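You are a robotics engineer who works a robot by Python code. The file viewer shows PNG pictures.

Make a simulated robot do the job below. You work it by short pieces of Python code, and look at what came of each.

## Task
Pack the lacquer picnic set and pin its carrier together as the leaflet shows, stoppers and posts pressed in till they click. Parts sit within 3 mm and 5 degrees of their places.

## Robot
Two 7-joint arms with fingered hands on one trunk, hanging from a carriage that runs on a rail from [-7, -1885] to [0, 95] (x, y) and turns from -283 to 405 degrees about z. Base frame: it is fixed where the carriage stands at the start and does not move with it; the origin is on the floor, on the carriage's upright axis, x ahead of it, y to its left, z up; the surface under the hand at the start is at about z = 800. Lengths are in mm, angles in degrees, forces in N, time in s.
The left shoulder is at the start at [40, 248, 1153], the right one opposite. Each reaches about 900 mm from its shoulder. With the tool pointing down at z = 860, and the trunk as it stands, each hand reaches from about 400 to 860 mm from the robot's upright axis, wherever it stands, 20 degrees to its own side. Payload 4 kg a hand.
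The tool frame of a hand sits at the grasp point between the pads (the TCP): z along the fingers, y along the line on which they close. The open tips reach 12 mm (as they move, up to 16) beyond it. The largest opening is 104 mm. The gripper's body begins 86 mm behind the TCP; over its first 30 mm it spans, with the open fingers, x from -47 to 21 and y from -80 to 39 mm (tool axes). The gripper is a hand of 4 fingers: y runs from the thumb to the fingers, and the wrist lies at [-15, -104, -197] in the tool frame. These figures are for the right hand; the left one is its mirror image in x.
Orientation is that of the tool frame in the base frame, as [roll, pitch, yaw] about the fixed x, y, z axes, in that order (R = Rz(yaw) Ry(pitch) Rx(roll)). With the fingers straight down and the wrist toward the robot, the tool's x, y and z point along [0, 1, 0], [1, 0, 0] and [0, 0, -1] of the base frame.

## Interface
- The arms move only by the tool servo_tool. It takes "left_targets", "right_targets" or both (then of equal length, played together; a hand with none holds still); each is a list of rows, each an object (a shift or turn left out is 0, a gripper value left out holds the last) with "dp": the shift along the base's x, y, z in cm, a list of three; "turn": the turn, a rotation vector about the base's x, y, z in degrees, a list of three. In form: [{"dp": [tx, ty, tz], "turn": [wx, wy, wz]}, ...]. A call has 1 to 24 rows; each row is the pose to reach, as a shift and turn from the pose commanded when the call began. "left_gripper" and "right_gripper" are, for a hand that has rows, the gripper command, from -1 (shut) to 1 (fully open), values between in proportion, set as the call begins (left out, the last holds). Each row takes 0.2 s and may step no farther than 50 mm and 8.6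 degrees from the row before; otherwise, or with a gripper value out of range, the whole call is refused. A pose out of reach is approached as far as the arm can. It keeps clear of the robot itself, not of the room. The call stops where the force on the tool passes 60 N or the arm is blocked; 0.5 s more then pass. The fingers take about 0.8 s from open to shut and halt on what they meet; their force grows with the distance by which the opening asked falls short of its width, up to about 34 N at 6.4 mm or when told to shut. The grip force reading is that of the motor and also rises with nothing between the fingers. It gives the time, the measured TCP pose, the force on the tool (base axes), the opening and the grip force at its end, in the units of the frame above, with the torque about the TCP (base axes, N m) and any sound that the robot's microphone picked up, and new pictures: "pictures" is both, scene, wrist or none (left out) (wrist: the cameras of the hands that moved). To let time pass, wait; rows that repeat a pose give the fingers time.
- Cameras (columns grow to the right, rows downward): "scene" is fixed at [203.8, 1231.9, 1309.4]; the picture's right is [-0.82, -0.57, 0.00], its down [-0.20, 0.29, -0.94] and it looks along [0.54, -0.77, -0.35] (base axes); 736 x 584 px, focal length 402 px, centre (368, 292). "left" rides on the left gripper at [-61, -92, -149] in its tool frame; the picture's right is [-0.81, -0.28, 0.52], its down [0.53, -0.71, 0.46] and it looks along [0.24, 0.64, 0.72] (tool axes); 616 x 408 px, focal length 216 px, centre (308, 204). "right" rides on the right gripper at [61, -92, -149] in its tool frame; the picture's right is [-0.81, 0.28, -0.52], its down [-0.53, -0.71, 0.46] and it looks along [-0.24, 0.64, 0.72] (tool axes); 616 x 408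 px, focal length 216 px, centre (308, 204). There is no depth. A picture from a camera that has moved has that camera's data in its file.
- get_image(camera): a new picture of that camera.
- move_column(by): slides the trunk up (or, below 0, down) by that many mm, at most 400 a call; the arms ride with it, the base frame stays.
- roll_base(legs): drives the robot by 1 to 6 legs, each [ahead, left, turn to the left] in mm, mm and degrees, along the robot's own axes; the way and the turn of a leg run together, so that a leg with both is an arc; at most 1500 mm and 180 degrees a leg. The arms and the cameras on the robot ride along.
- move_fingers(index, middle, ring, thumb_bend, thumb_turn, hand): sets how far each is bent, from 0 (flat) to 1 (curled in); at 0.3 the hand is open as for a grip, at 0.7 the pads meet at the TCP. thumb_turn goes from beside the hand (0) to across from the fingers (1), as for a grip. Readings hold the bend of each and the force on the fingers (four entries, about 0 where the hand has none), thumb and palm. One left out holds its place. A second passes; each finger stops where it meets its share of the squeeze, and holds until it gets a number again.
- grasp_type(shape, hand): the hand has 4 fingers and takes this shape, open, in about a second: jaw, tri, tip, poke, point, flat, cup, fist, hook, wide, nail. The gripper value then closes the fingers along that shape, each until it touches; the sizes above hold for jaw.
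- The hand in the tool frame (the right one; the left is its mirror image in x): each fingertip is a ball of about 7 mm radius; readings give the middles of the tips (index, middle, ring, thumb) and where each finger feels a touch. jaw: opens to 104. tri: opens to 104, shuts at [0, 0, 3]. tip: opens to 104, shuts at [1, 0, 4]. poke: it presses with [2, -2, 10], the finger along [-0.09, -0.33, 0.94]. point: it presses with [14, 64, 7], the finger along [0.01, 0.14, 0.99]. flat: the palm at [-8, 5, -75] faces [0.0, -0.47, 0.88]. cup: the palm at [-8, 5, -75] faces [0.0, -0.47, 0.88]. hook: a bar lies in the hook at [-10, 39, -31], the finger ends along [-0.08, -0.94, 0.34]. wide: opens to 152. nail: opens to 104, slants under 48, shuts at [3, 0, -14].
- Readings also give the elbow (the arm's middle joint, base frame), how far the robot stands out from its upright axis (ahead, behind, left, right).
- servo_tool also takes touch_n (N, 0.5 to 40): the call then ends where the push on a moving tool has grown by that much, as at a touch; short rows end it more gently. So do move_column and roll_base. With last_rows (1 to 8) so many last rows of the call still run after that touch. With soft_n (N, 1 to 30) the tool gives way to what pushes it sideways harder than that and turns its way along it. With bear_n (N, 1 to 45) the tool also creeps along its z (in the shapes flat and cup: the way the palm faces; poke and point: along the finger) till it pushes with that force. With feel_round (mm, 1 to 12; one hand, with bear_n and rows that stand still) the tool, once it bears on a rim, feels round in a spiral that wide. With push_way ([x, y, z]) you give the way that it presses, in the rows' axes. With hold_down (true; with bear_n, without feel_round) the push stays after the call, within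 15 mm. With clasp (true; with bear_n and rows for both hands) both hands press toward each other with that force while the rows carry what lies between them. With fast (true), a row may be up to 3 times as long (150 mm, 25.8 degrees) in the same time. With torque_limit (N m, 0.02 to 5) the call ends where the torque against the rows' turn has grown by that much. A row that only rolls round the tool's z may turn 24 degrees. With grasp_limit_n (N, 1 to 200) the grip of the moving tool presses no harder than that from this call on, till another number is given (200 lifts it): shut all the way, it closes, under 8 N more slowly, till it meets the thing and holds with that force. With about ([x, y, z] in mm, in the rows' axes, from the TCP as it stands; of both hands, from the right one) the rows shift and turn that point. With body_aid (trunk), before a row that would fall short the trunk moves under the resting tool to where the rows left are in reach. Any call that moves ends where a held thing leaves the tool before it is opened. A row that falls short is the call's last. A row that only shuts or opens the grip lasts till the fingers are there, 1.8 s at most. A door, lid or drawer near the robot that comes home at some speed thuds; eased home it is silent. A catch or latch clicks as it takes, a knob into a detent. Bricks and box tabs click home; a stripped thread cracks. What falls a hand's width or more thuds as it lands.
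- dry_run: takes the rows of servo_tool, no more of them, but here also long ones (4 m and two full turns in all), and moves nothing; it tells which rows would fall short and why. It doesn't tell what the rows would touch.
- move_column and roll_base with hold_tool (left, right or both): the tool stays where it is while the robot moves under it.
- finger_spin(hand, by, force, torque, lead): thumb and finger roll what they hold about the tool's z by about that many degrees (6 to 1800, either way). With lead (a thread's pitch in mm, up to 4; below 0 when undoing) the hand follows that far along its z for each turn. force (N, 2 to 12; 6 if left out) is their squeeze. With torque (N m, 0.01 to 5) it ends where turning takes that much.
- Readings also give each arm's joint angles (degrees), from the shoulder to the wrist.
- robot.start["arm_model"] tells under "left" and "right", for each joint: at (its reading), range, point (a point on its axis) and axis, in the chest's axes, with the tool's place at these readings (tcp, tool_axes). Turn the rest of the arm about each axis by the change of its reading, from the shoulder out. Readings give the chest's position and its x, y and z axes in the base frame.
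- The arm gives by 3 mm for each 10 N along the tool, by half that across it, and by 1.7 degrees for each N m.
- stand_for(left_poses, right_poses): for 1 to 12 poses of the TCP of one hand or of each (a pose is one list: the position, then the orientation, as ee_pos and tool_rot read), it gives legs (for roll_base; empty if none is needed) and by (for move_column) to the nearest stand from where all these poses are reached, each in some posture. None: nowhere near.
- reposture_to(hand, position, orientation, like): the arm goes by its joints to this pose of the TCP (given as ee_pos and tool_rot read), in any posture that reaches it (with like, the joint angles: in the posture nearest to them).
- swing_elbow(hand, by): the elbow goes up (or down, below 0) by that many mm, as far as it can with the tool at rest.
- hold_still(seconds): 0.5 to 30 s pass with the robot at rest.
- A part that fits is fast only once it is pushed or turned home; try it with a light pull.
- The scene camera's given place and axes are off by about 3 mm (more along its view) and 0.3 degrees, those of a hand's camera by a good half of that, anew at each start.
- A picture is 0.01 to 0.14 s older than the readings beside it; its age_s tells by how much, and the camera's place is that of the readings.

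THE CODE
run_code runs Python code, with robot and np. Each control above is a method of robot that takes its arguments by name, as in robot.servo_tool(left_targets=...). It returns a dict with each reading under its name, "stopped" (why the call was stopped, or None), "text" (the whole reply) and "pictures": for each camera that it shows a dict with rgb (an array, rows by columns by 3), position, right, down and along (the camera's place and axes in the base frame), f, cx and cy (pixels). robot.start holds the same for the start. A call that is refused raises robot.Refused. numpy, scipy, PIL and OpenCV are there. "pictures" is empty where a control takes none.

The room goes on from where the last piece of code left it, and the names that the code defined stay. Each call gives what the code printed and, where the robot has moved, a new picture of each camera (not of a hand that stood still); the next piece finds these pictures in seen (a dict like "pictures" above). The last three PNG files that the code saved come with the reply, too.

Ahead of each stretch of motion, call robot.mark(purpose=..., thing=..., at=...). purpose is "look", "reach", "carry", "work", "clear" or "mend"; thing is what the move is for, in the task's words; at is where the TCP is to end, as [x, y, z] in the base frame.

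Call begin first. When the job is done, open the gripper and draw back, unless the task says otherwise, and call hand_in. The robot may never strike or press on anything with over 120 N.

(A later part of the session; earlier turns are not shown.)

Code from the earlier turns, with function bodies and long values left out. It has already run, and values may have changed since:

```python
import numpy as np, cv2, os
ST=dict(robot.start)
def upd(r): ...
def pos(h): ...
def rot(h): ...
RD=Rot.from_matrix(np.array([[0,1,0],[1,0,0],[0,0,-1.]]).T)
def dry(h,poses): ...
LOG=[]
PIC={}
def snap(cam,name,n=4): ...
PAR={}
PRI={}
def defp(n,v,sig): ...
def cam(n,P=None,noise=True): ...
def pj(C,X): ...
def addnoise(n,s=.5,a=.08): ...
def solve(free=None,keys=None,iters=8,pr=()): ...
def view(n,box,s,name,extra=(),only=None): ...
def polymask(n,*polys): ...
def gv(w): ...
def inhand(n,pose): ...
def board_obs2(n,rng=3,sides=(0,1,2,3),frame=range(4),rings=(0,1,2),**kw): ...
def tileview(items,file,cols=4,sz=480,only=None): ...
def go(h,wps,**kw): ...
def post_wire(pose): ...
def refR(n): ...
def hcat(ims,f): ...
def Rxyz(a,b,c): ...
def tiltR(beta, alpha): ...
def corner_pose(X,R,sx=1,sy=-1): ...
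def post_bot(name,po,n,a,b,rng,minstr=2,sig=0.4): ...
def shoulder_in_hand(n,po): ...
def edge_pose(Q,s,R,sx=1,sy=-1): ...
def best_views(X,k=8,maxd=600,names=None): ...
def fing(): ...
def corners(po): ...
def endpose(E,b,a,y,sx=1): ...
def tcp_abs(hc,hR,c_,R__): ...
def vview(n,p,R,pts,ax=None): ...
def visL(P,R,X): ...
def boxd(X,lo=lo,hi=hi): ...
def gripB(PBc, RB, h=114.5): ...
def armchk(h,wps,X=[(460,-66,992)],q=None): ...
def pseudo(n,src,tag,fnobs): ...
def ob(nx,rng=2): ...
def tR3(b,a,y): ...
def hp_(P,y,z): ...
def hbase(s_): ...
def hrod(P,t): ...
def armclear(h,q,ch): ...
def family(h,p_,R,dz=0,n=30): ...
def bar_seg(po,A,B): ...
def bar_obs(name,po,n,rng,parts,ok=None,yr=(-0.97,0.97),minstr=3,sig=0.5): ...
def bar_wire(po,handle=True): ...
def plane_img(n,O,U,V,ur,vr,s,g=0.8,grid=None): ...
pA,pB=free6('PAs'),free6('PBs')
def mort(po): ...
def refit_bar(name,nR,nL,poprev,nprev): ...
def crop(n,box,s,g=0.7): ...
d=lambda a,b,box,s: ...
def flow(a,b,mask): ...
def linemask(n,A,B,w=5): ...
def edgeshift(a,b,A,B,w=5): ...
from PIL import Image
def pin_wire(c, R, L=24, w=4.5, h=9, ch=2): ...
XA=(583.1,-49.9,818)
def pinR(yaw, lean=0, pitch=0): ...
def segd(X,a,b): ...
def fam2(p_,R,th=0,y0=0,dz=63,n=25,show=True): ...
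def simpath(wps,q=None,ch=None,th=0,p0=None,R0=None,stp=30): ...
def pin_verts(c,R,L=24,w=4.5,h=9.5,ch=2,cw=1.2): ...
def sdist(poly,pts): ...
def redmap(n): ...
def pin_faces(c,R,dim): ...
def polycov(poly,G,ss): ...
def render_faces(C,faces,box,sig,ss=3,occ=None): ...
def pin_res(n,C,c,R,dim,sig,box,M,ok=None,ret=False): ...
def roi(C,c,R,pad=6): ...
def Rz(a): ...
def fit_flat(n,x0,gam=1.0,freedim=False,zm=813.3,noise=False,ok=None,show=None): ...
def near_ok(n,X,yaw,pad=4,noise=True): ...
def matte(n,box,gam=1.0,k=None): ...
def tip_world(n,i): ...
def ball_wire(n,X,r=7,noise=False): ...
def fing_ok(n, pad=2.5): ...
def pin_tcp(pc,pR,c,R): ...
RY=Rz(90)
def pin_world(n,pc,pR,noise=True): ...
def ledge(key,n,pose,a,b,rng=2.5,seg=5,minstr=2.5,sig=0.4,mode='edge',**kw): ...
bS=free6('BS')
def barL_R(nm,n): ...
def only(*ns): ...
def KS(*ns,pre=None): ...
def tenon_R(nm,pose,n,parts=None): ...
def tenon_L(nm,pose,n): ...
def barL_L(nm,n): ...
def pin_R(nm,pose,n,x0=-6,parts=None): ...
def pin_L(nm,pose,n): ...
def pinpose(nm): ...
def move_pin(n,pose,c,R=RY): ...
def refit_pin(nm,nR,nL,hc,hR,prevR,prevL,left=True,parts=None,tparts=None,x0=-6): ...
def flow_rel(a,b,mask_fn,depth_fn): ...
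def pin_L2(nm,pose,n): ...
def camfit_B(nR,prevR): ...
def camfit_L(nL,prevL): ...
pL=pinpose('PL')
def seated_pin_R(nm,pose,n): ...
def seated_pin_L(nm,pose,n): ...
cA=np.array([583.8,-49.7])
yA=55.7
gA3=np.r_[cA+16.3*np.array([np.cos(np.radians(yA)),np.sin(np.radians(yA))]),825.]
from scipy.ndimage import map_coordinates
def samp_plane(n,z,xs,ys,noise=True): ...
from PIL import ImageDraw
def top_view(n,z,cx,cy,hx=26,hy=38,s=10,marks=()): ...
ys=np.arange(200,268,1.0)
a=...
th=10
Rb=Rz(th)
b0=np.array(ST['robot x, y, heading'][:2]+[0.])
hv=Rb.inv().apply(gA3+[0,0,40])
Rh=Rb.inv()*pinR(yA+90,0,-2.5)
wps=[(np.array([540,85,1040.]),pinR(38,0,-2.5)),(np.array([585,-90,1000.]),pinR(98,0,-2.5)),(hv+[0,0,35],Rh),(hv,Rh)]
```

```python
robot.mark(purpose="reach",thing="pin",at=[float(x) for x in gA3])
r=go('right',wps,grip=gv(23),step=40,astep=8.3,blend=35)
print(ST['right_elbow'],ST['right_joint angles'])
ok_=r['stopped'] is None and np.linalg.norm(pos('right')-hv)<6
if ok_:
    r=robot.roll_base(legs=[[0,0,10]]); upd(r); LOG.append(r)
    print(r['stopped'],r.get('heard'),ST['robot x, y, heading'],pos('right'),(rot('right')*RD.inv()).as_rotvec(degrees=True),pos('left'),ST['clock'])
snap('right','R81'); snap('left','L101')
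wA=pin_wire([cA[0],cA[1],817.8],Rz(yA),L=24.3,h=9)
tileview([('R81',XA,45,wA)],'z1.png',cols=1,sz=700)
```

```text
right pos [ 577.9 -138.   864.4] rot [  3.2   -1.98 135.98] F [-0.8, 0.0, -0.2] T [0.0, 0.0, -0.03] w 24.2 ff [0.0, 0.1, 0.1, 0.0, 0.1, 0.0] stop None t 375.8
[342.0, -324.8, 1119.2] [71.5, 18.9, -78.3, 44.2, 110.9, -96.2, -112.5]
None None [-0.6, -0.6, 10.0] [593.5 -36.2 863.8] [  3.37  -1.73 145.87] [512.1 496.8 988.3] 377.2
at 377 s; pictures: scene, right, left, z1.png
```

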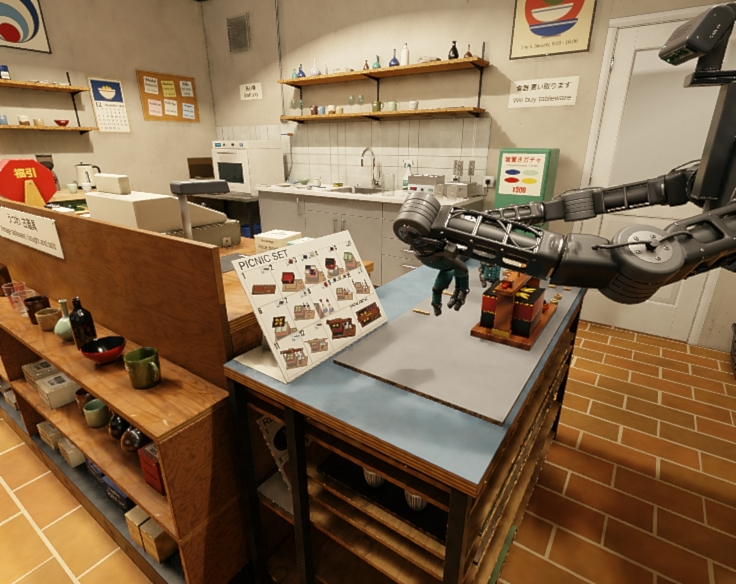

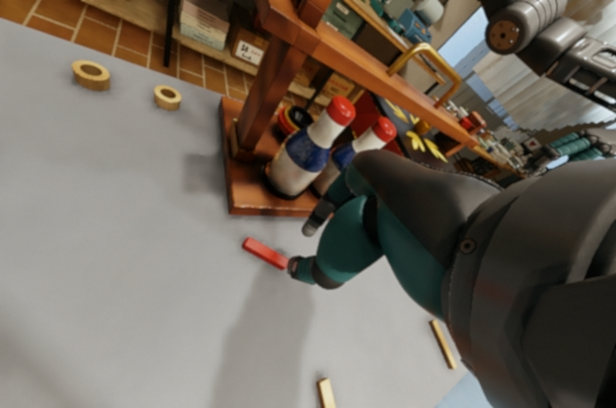

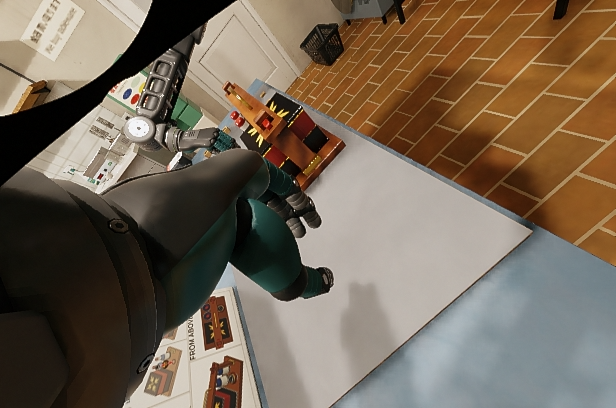

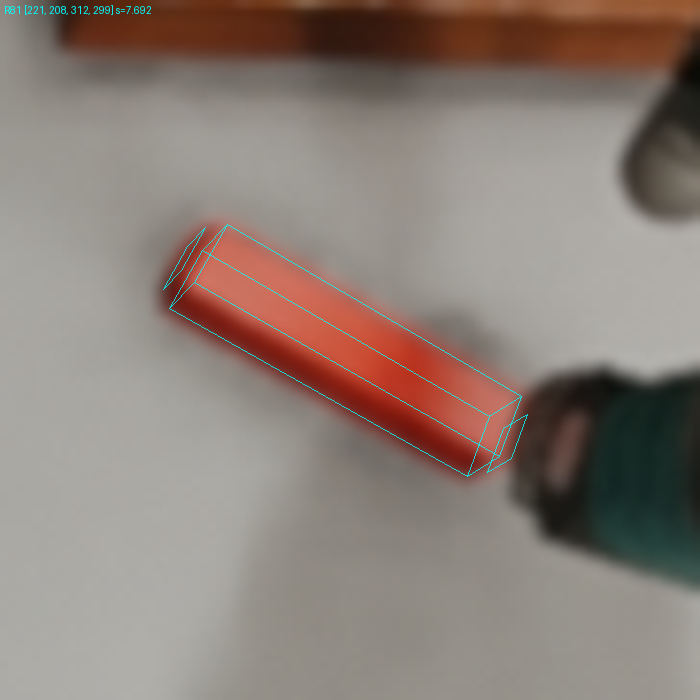

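```python
RgA=pinR(yA+90-3,0,-2.5)
tx=RgA.apply([1,0,0]); ty=RgA.apply([0,1,0])
g=gA3+0.4*np.r_[ty[:2],0]   # pinch middle sits 0.8 mm toward the thumb, pin 0.4 toward it
o=dry('right',[(np.r_[g[:2],826.],RgA)]); print(o)
r=go('right',[(np.r_[g[:2],833.],RgA)],step=12)
snap('right','R82')
x=fit_flat('R82',[583.8,-49.7,55.7],zm=813.0,ok=fing_ok('R82'))
wA=pin_wire([x[0],x[1],817.5],Rz(x[2]),L=24.3,h=9); wA0=pin_wire([cA[0],cA[1],817.5],Rz(yA),L=24.3,h=9)
X=(590,-40,820)
tileview([('R82',X,40,wA+[ball_wire('R82',tip_world('R82',i),6.5) for i in(0,3)]),('R82',X,40,wA0)],'z1.png',cols=2,sz=800,only='xx')
print(ST['right_fingertips'],tip_world('R82',0),tip_world('R82',3),ST['right_elbow'],ST['right_joint angles'])
```

```text
every row is in reach
right fingertips at the last pose, as now bent (base frame): [[578.0, -25.0, 823.0], [602.0, -33.0, 873.0], [615.0, -22.0, 881.0], [607.0, -48.0, 823.0]]
right pos [593.6 -37.6 833.4] rot [  2.87  -0.96 142.88] F [-0.3, -0.5, 0.3] T [-0.01, 0.02, 0.01] w 24.2 ff [0.1, 0.0, 0.1, 0.0, 0.0, 0.0] stop None t 378.5
R82 gam 1.0 [583.39 -49.42  57.99   1.35] rms 1.89
[[-0.8, 17.6, 4.4], [-6.9, -4.1, -47.5], [-24.9, -6.5, -54.9], [0.3, -18.8, 3.3]] [579.92 -26.25 829.71] [608.3  -49.09 829.35] [387.7, -255.1, 1103.4] [69.0, 17.8, -78.1, 41.5, 109.6, -93.2, -112.4]
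at 378 s; pictures: scene, right, z1.png
```

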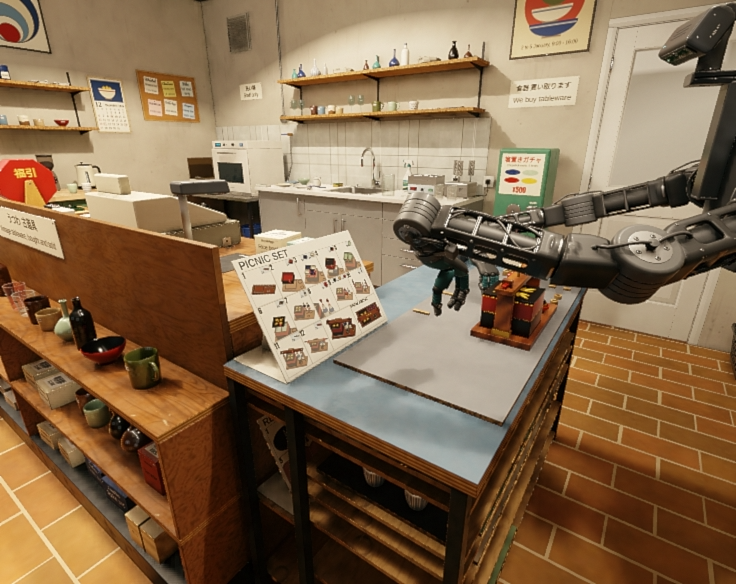

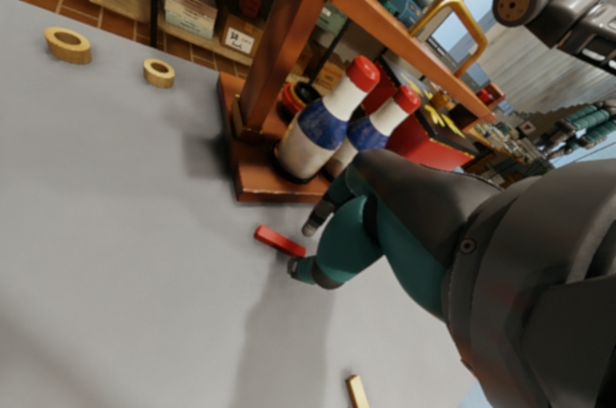

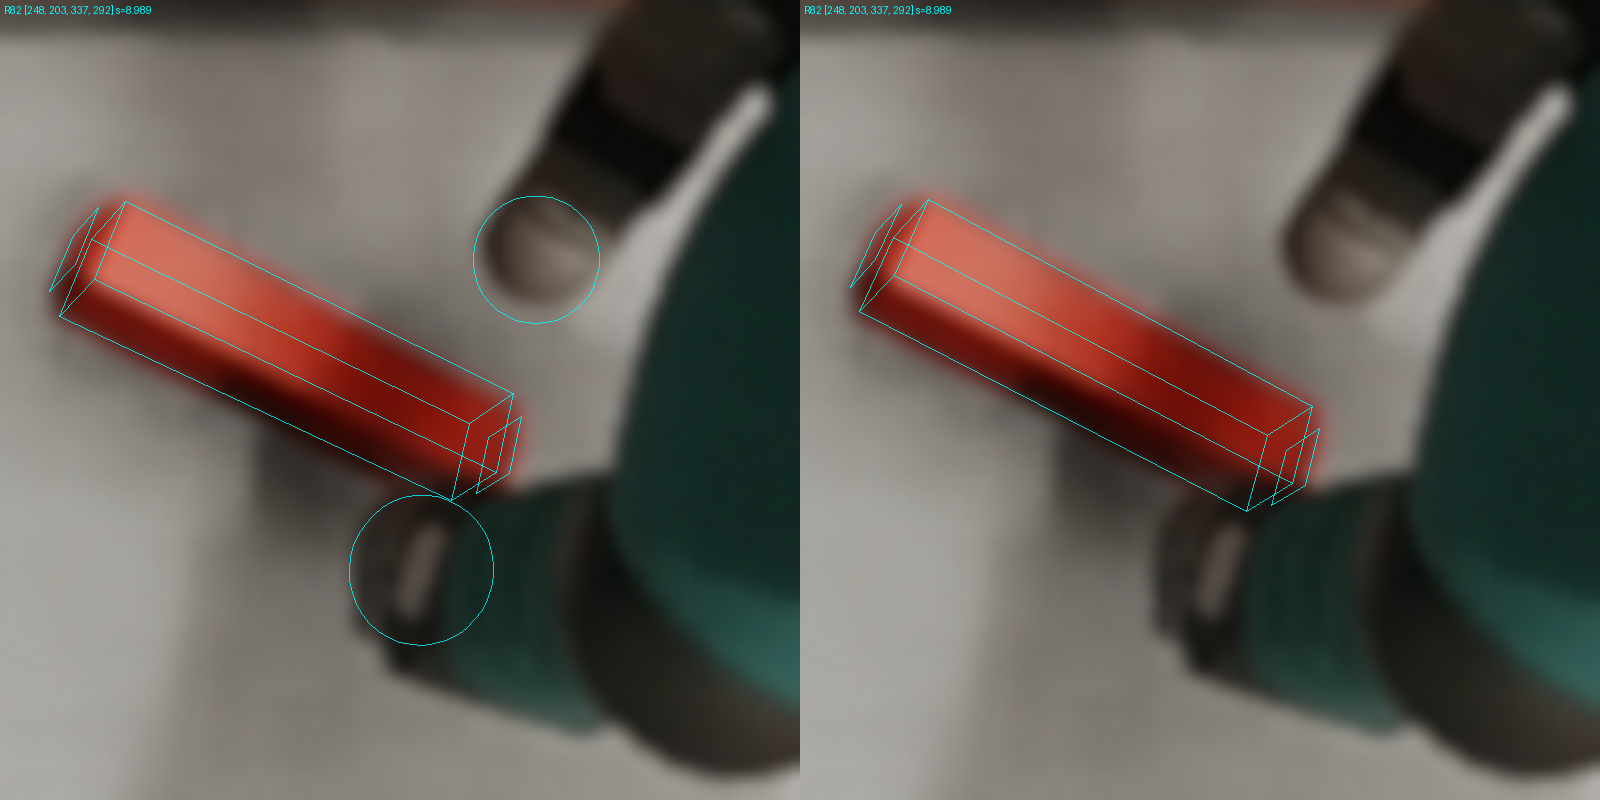

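```python
p=pos('right'); sh=1.7*np.r_[ty[:2],0]-0.3*np.r_[tx[:2],0]
r=go('right',[(p+sh+[0,0,-4],rot('right')),(p+sh+[0,0,-13],rot('right'))],step=1.5,touch_n=2,ease=False,blend=1)
snap('right','R83')
print(ST['right_fingertips'],ST['right_finger forces'],r.get('right_touch'))
wA0=pin_wire([cA[0],cA[1],817.5],Rz(yA),L=24.3,h=9)
tileview([('R83',X,40,wA0+[ball_wire('R83',tip_world('R83',i),6.5) for i in(0,3)]),('R83',X,40,[])],'z1.png',cols=2,sz=800,only='xx')
print(tip_world('R83',0),tip_world('R83',3))
```

```text
right pos [590.9 -33.9 824.2] rot [  2.87  -0.96 142.98] F [0.9, -0.4, -0.6] T [0.02, 0.01, -0.02] w 25.2 ff [0.0, 0.0, 0.0, 0.1, 0.2, 0.0] stop stopped in row 8 (right hand): the force on the tool changed by as much as was asked; the commanded pose now lies on the row's line, as far along as the tool got t 380.6
[[-0.8, 17.6, 4.4], [-6.9, -4.1, -47.5], [-24.9, -6.5, -54.9], [0.3, -18.8, 3.3]] [0.0, 0.0, 0.0, 0.1, 0.2, 0.0] None
[577.2  -22.57 820.51] [605.62 -45.36 820.15]
at 381 s; pictures: scene, right, z1.png
```

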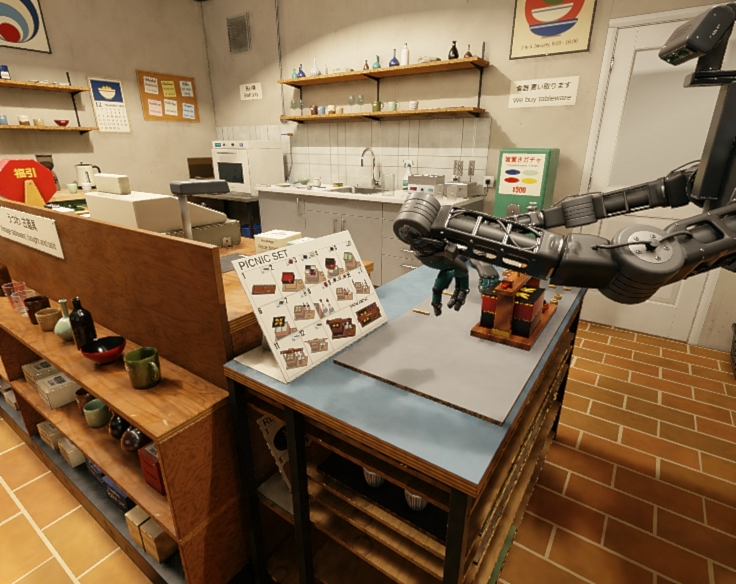

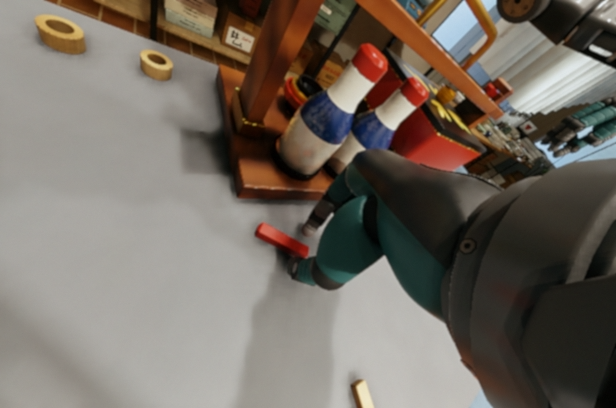

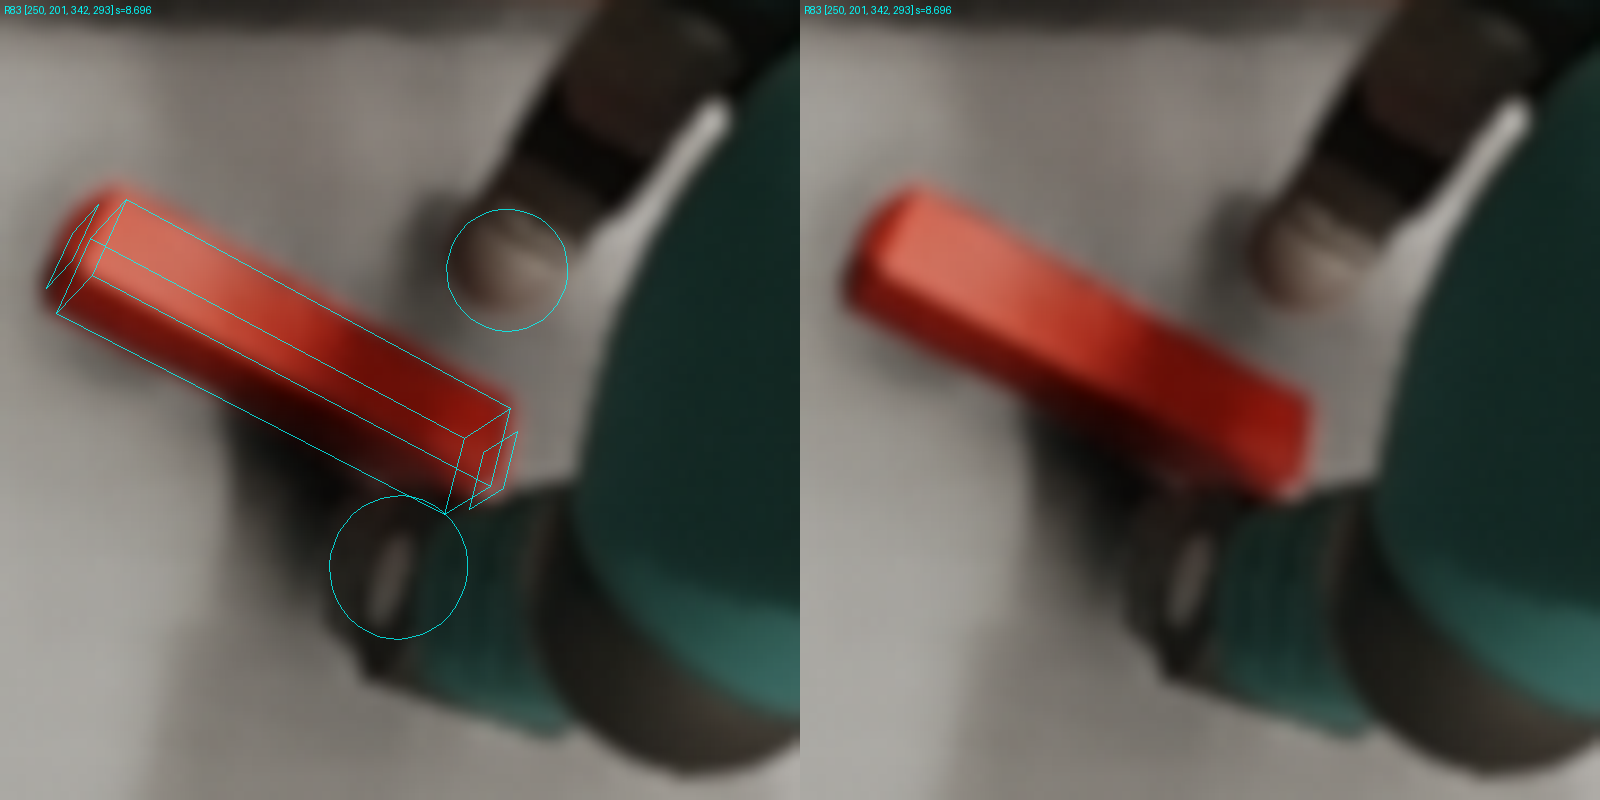

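```python
rows=[{'dp':[0,0,-0.07]}]*4
r=robot.servo_tool(right_targets=rows,right_gripper=-1,grasp_limit_n=6); upd(r); LOG.append(r)
print(r['stopped'],r.get('heard'),pos('right'),ST['right_gripper_width'],ST['right_grip_force'],ST['right_finger forces'],ST['right_fingertips'],r.get('right_touch'),r.get('right_mean force'),ST['clock'])
snap('right','R84')
if 3<ST['right_gripper_width']<8 and ST['right_finger forces'][0]>4:
    robot.mark(purpose="carry",thing="pin",at=[461.,-83.,982.])
    p=pos('right')
    r=go('right',[(p+[2,-4,32],rot('right'))],step=8)
    snap('right','R85')
    box=(240,205,340,285)
    hcat([crop('R84',box,6),crop('R85',box,6),crop('R75',box,6)],'z1.png')
```

```text
None None [590.5 -34.4 824. ] 6.8 5.7 [4.6, 0.0, 0.0, 0.1, 5.9, 0.0] [[1.5, 10.5, 4.4], [-8.3, -3.9, -54.0], [-25.4, -6.9, -62.0], [-0.6, -11.0, 3.5]] [[-0.3, 5.5, 3.4], None, None, [0.8, -6.6, 4.9]] [0.4, -0.22, 1.34] 382.5
right pos [593.3 -38.4 856.5] rot [  2.87  -0.96 142.98] F [-0.4, 0.6, -0.4] T [0.02, 0.04, 0.02] w 6.7 ff [5.0, 0.0, 0.0, 0.0, 5.0, 0.1] stop None t 384.1
   > right_touch: [[-0.4, 5.2, 4.9], -, -, [0.1, -5.5, 3.4]]
at 384 s; pictures: scene, right, z1.png
```

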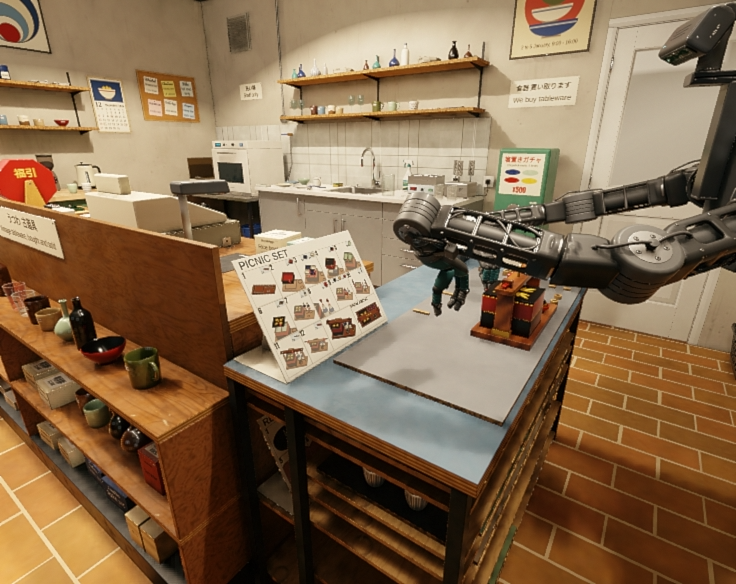

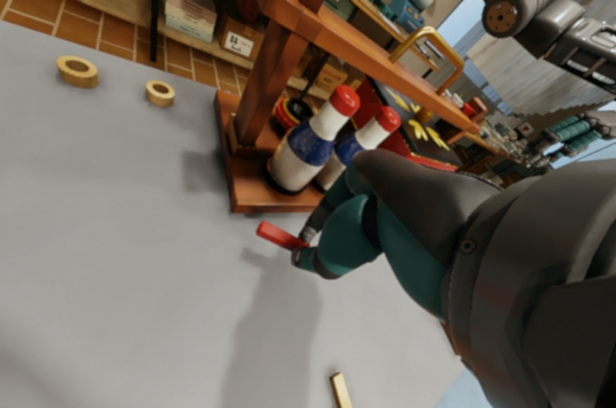

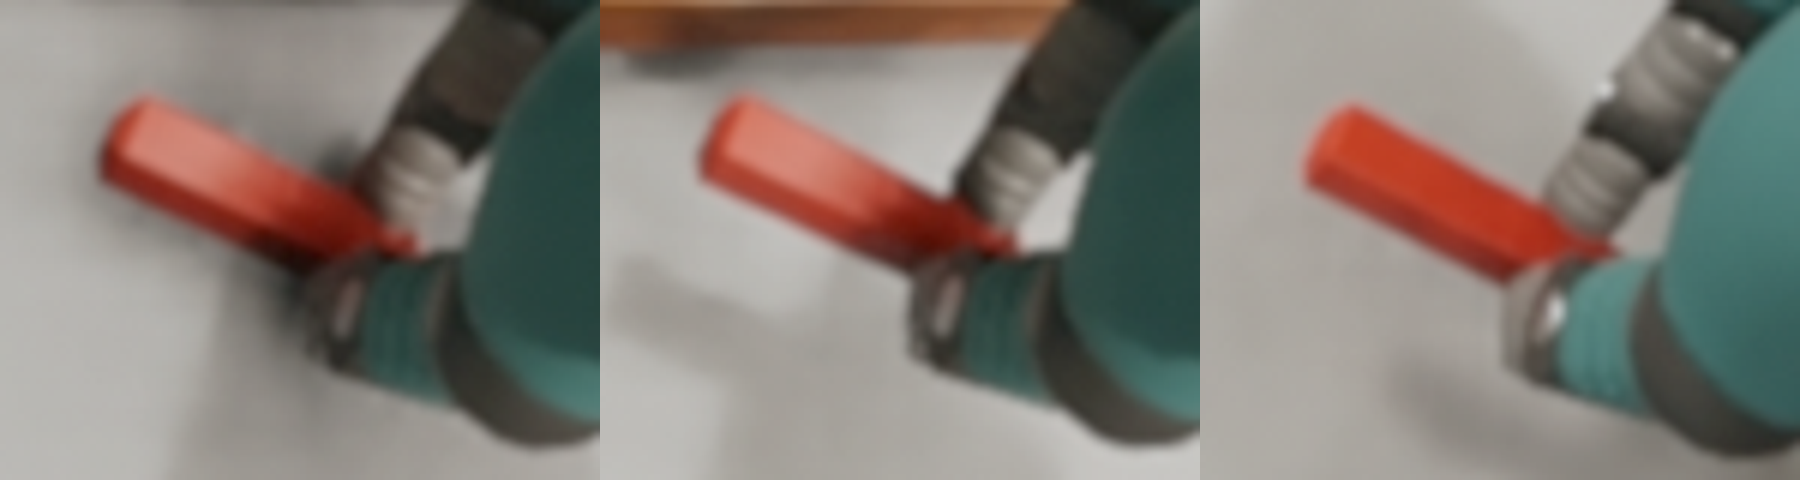

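```python
def flatfit_edges(nm,n,c0,yaw0,zc):
    defp(nm,[c0[0],c0[1],zc,yaw0],[3,3,0.01,5])
    ps=lambda P:(P[nm][:3],Rz(P[nm][3]).as_matrix())
    for it in range(3):
        pin_R(nm,ps,n,-4)
        solve(free=only(nm),keys=KS(n,pre=nm))
    return ps
# first pin, same method, for reference
ps=flatfit_edges('FB74','R74',[663.8,-178],8.5,PIC['R74']['tp'][2]-7.9); h_=inhand('R74',ps); print('first',h_[0],h_[1].apply([1,0,0]),'front',h_[0]+h_[1].apply([24.3,0,0]))
ps=flatfit_edges('FA84','R84',[582.8,-48.7],235.7,PIC['R84']['tp'][2]-7.9); hA,hRA=inhand('R84',ps); print('second',hA,hRA.apply([1,0,0]),hRA.apply([0,0,1]),'front',hA+hRA.apply([24.3,0,0]),PAR['FA84'])
print(PAR.get('n_R84'),PAR.get('n_R74'))
tileview([('R84',PAR['FA84'][:3],30,[]),('R74',PAR['FB74'][:3],30,[])],'z1.png',cols=2,sz=700)
pPre,RPre=pin_tcp(hA,hRA,[460.2,-66.2-6.9-7-24.3,974.6+4],RY)
print(pPre,(RPre*RD.inv()).as_rotvec(degrees=True))
wps=[(np.array([600,-90,950.]),pinR(125,0,-2.5)),(np.array([560,-150,1005.]),pinR(72,0,-2.5)),(np.array([472,-128,1003.]),pinR(6,0,-2.5)),(pPre,RPre)]
print(dry('right',wps+[(pPre+[0,38,-4],RPre)]))
```

```text
bad [('FB74tF', 'R74', -0.66, 0.67)]
bad [('FB74tF', 'R74', -0.64, 0.65)]
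bad [('FB74tF', 'R74', -0.67, 0.67)]
first [16.9  -2.7   7.72] [ 1.   -0.05 -0.01] front [41.17 -3.82  7.58]
bad []
bad [('FA84tF', 'R84', -1.24, 1.24)]
bad [('FA84tF', 'R84', -1.26, 1.27)]
second [17.52 -0.99  7.87] [ 1.   -0.08 -0.  ] [-0.    0.04 -1.  ] front [41.74 -3.    7.79] [580.49 -48.8  816.1  237.75]
[0. 0. 0. 0. 0. 0.] [0. 0. 0. 0. 0. 0.]
[ 459.42 -121.92  986.5 ] [-0.1  -2.3  -4.74]
every row is in reach
right fingertips at the last pose, as now bent (base frame): [[469.0, -84.0, 978.0], [454.0, -92.0, 1040.0], [450.0, -109.0, 1048.0], [449.0, -83.0, 978.0]]
at 384 s; pictures: scene, z1.png
```

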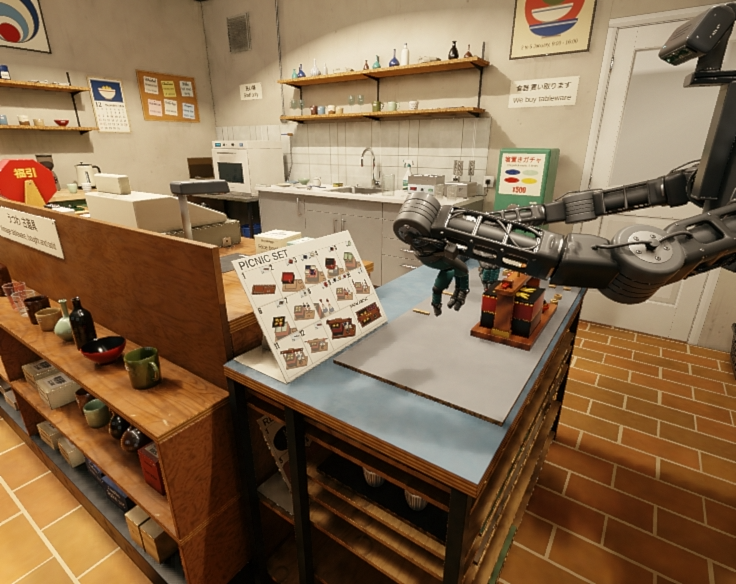

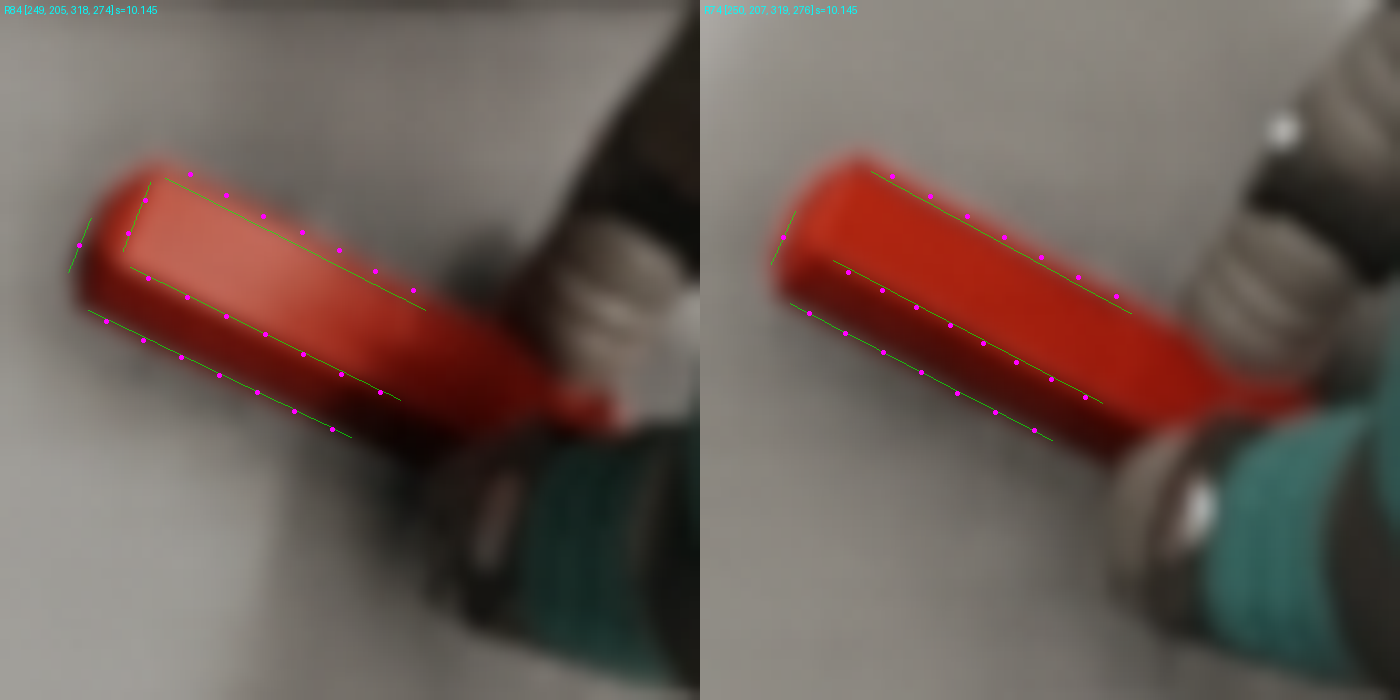

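```python
r=go('right',wps,step=32,astep=8,blend=30)
snap('right','R86'); snap('left','L102')
print(ST['right_fingertips'],ST['right_finger forces'],ST['right_elbow'],ST['right_joint angles'])
c_,R_=pin_world('R86',hA,hRA)
ex=pin_wire(c_,R_,L=24.3,h=9)+post_wire(pA)
XT=(460,-88,980)
tileview([('R86',XT,48,ex),('L102',XT,48,ex),('R86',XT,48,[]),('L102',XT,48,[])],'z1.png',cols=2,sz=700,only='xx')
```

```text
right pos [ 458.8 -121.3  985.7] rot [-0.1 -2.4 -5. ] F [0.3, 0.0, -0.1] T [-0.02, -0.01, 0.0] w 6.7 ff [4.8, 0.0, 0.1, 0.0, 4.8, 0.0] stop None t 388.7
   > right_touch: [[-0.1, 5.3, 4.7], -, -, [0.1, -4.9, 2.8]]
[[1.5, 10.5, 4.4], [-8.0, -1.3, -57.9], [-25.2, -4.1, -66.2], [0.2, -9.9, 3.1]] [4.8, 0.0, 0.1, 0.0, 4.8, 0.0] [296.5, -473.8, 1154.3] [69.8, 61.9, -76.8, 140.5, 40.8, -94.6, 88.9]
at 389 s; pictures: scene, right, z1.png
```

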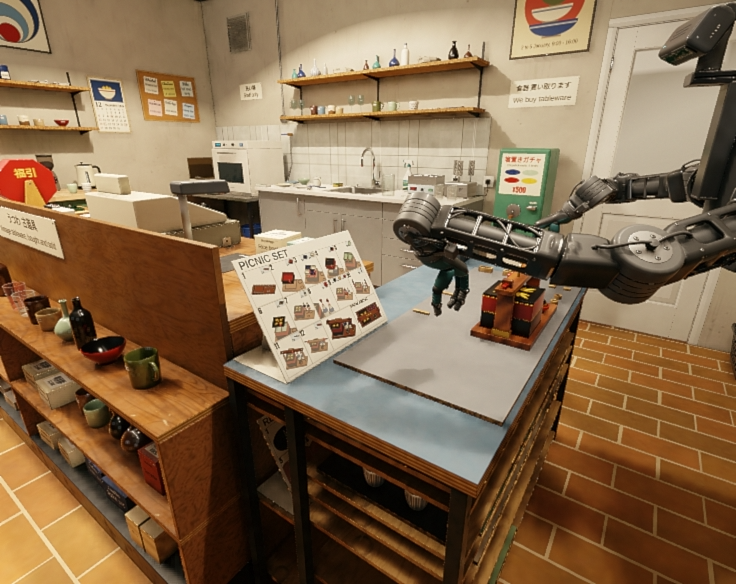

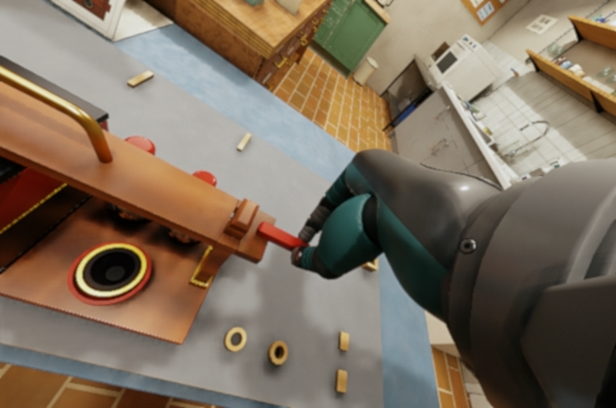

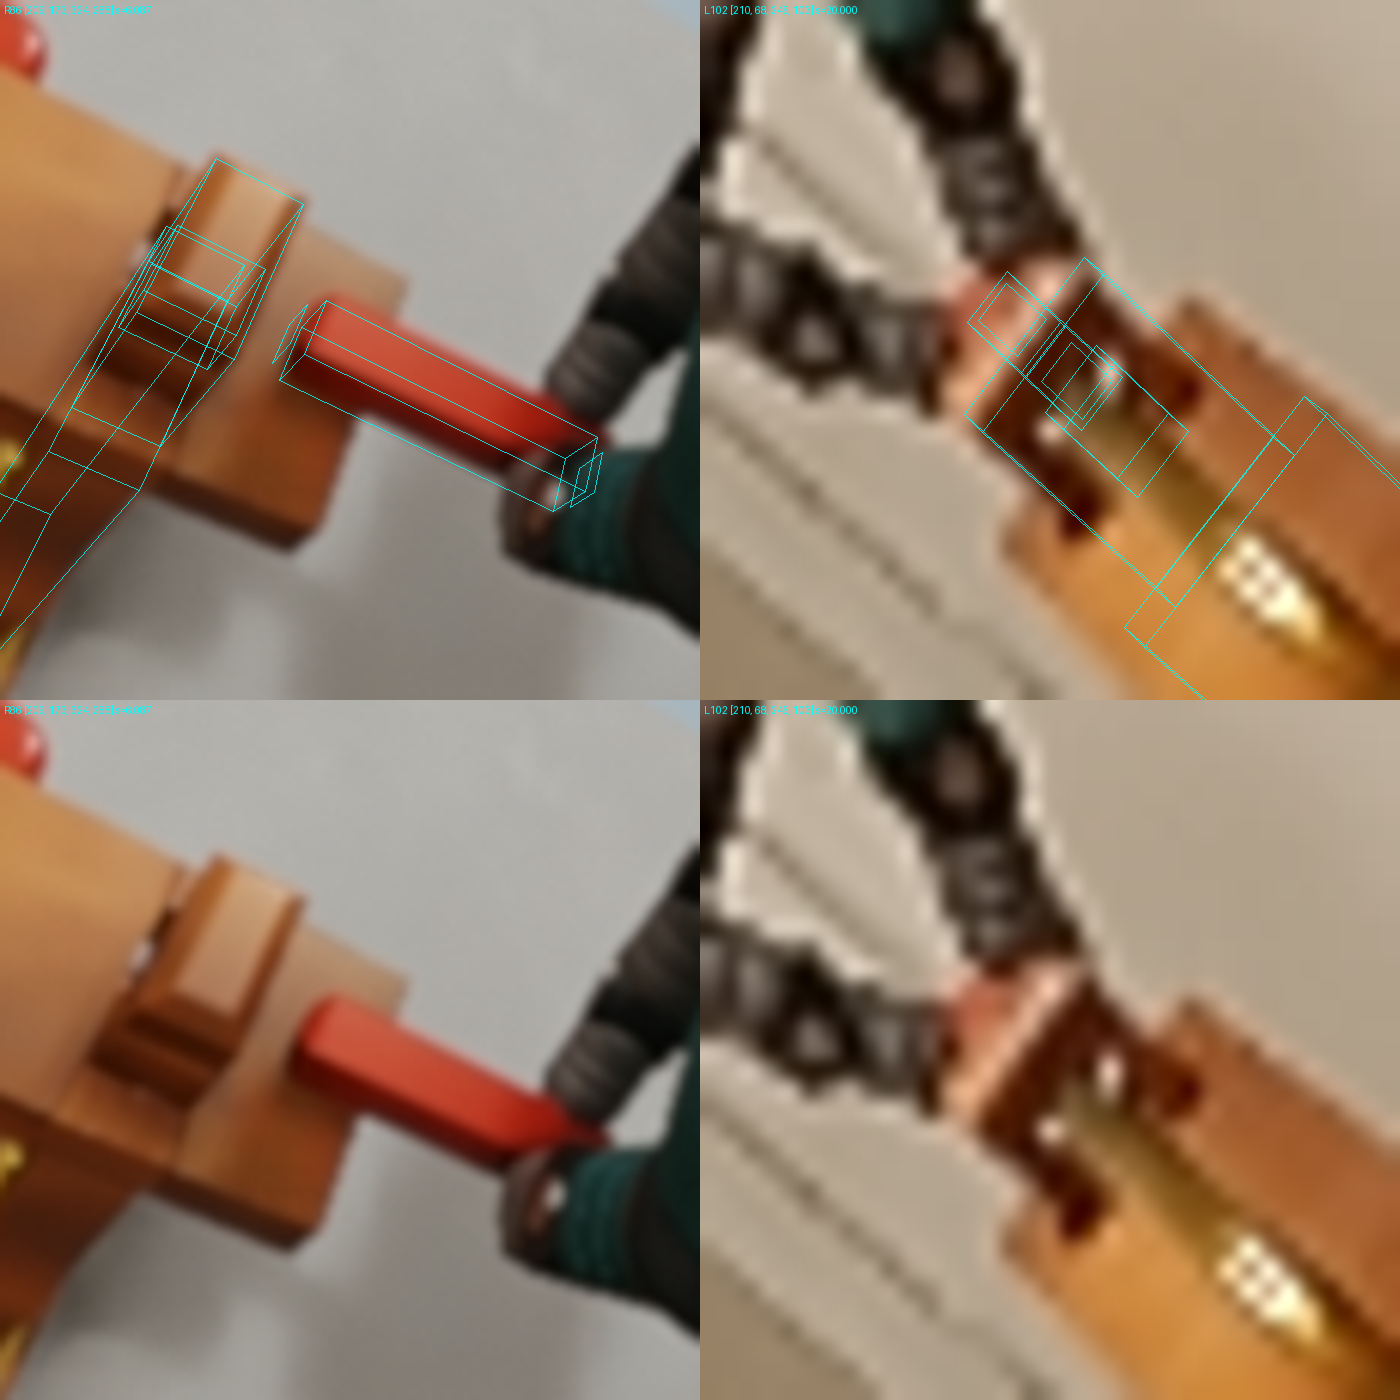

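```python
def barR_R(nm,n,endparts=((-20,-8),(17,21))):
    ledge(nm+'farA',n,bS,(22,-178,0),(22,-166,0),rng=2,seg=4)
    ledge(nm+'farB',n,bS,(22,-140,0),(22,-122,0),rng=2)
    ledge(nm+'farC',n,bS,(22,-100,0),(22,-78,0),rng=2)
    ledge(nm+'nearA',n,bS,(-22,-178,0),(-22,-20,0),rng=2,seg=10)
    ledge(nm+'nearb',n,bS,(-22,-178,-11.5),(-22,-162,-11.5),rng=2,seg=4)
    for i,(a,b) in enumerate(endparts): ledge(nm+'endR%d'%i,n,bS,(a,-180,0),(b,-180,0),rng=2,seg=4)
def camfit_A(nR,prev=None,tparts=None,board=True,endparts=((-20,-8),(17,21))):
    addnoise(nR); PRI['n_'+nR]=(np.zeros(6),np.array([0.9,1,0.9,.12,.12,.12]))
    if prev: PAR['n_'+nR]=PAR['n_'+prev]*0.5
    for it in range(3):
        tenon_R('TA',pA,nR,tparts); barR_R('BS',nR,endparts)
        if board:
            m=polymask(nR,np.array([[370,-110,833],[370,40,833],[395,40,833],[395,-60,833],[425,-60,833],[425,-110,833]],float)) if False else None
            board_obs2(nR,2,sides=BSIDES,frame=(),rings=())
        solve(free=only('n_'+nR,*(('BS',) if nR=='R86' else ())),keys=KS(nR)+(KS('R76','L96',pre='BS') if nR=='R86' else []))
    print(nR,PAR['n_'+nR],PAR['BS'])
print(PAR['B'],PAR['bdim'])
BSIDES=(0,1,2,3)
addnoise('R86'); board_obs2('R86',2,sides=BSIDES,frame=(),rings=())
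view('R86',(0,120,330,380),4,'z1.png')
```

```text
[460.3   83.52  -0.   833.27] [ 79.08 163.75]
Traceback (most recent call last):
  File "code8", line 53, in obs
    addnoise(n); o=find(n,fn,mode,**kw)
                   ~~~~^^^^^^^^^^^^^^^^
  File "code8", line 25, in find
    C=cam(n); t=np.linspace(0,1,400); X=fn(PAR,t); uv=pj(C,X); dep=(X-C[0])@C[1][2]
                                        ~~^^^^^^^
  File "code8", line 113, in fn
    A,B=f(P); return np.array(A)+np.asarray(t)[:,None]*(np.array(B)-np.array(A))
        ~^^^
  File "code8", line 120, in f
    return c+R@np.array([*a,z]),c+R@np.array([*b,z])
             ~^~~~~~~~~~~~~~~~~
ValueError: matmul: Input operand 0 does not have enough dimensions (has 0, gufunc core with signature (n?,k),(k,m?)->(n?,m?) requires 1)
at 389 s; pictures: none, as the robot has not moved
```

```python
bdp=lambda P:(np.array([460.3,83.52,833.27]),np.eye(3))
def board_R(n):
    ledge('BDn',n,bdp,(-79.08,-160,0),(-79.08,-10,0),rng=2,seg=10)
    ledge('BDr',n,bdp,(-76,-163.75,0),(-30,-163.75,0),rng=2,seg=8)
def camfit_A(nR,prev=None,tparts=None,board=True,endparts=((-20,-8),(17,21)),freeBS=False):
    addnoise(nR); PRI['n_'+nR]=(np.zeros(6),np.array([0.9,1,0.9,.12,.12,.12]))
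    if prev: PAR['n_'+nR]=PAR['n_'+prev]*0.5
    for it in range(3):
        tenon_R('TA',pA,nR,tparts); barR_R('BS',nR,endparts)
        if board: board_R(nR)
        solve(free=only('n_'+nR,*(('BS',) if freeBS else ())),keys=KS(nR)+(KS('R76','L96',pre='BS') if freeBS else []))
    print(nR,PAR['n_'+nR],PAR['BS'])
camfit_A('R86',freeBS=True)
c_,R_=pin_world('R86',hA,hRA)
defp('PM1',np.r_[c_,(R_*RY.inv()).as_rotvec(degrees=True)],[1.5,1.5,0.1,0.3,1.,2]); pm1=pinpose('PM1'); print('pred',PAR['PM1'])
for it in range(3):
    pin_R('PM1',pm1,'R86',-6); solve(free=only('PM1'),keys=KS('R86',pre='PM1'))
c_,R_=pm1(PAR); print('fit',PAR['PM1'],'front',c_+R_@[24.3,0,0],'rear',c_-R_@[24.3,0,0])
view('R86',(0,130,330,370),4,'z1.png')
tileview([('R86',(460,-85,978),40,[])],'z2.png',cols=1,sz=900)
```

```text
bad [('BSendR0', 'R86', 0.74, 0.75), ('BDr', 'R86', -0.4, 0.75)]
bad [('BSendR0', 'R86', 0.69, 0.69), ('BDr', 'R86', -0.35, 0.73)]
bad [('BSendR0', 'R86', 0.7, 0.71), ('BDr', 'R86', -0.33, 0.71)]
R86 [-0.85 -0.16  0.14  0.08  0.02  0.09] [460.66  83.95 967.65   0.03  -0.43   0.24]
pred [ 458.79 -103.93  977.96    0.07   -0.08   -0.17]
bad []
bad [('PM1tF', 'R86', -0.8, 0.87)]
bad [('PM1tF', 'R86', -0.79, 0.87)]
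fit [ 459.92 -104.85  977.97    0.05   -0.53    0.58] front [459.67 -80.55 977.99] rear [ 460.16 -129.15  977.95]
at 389 s; pictures: z1.png, z2.png
```

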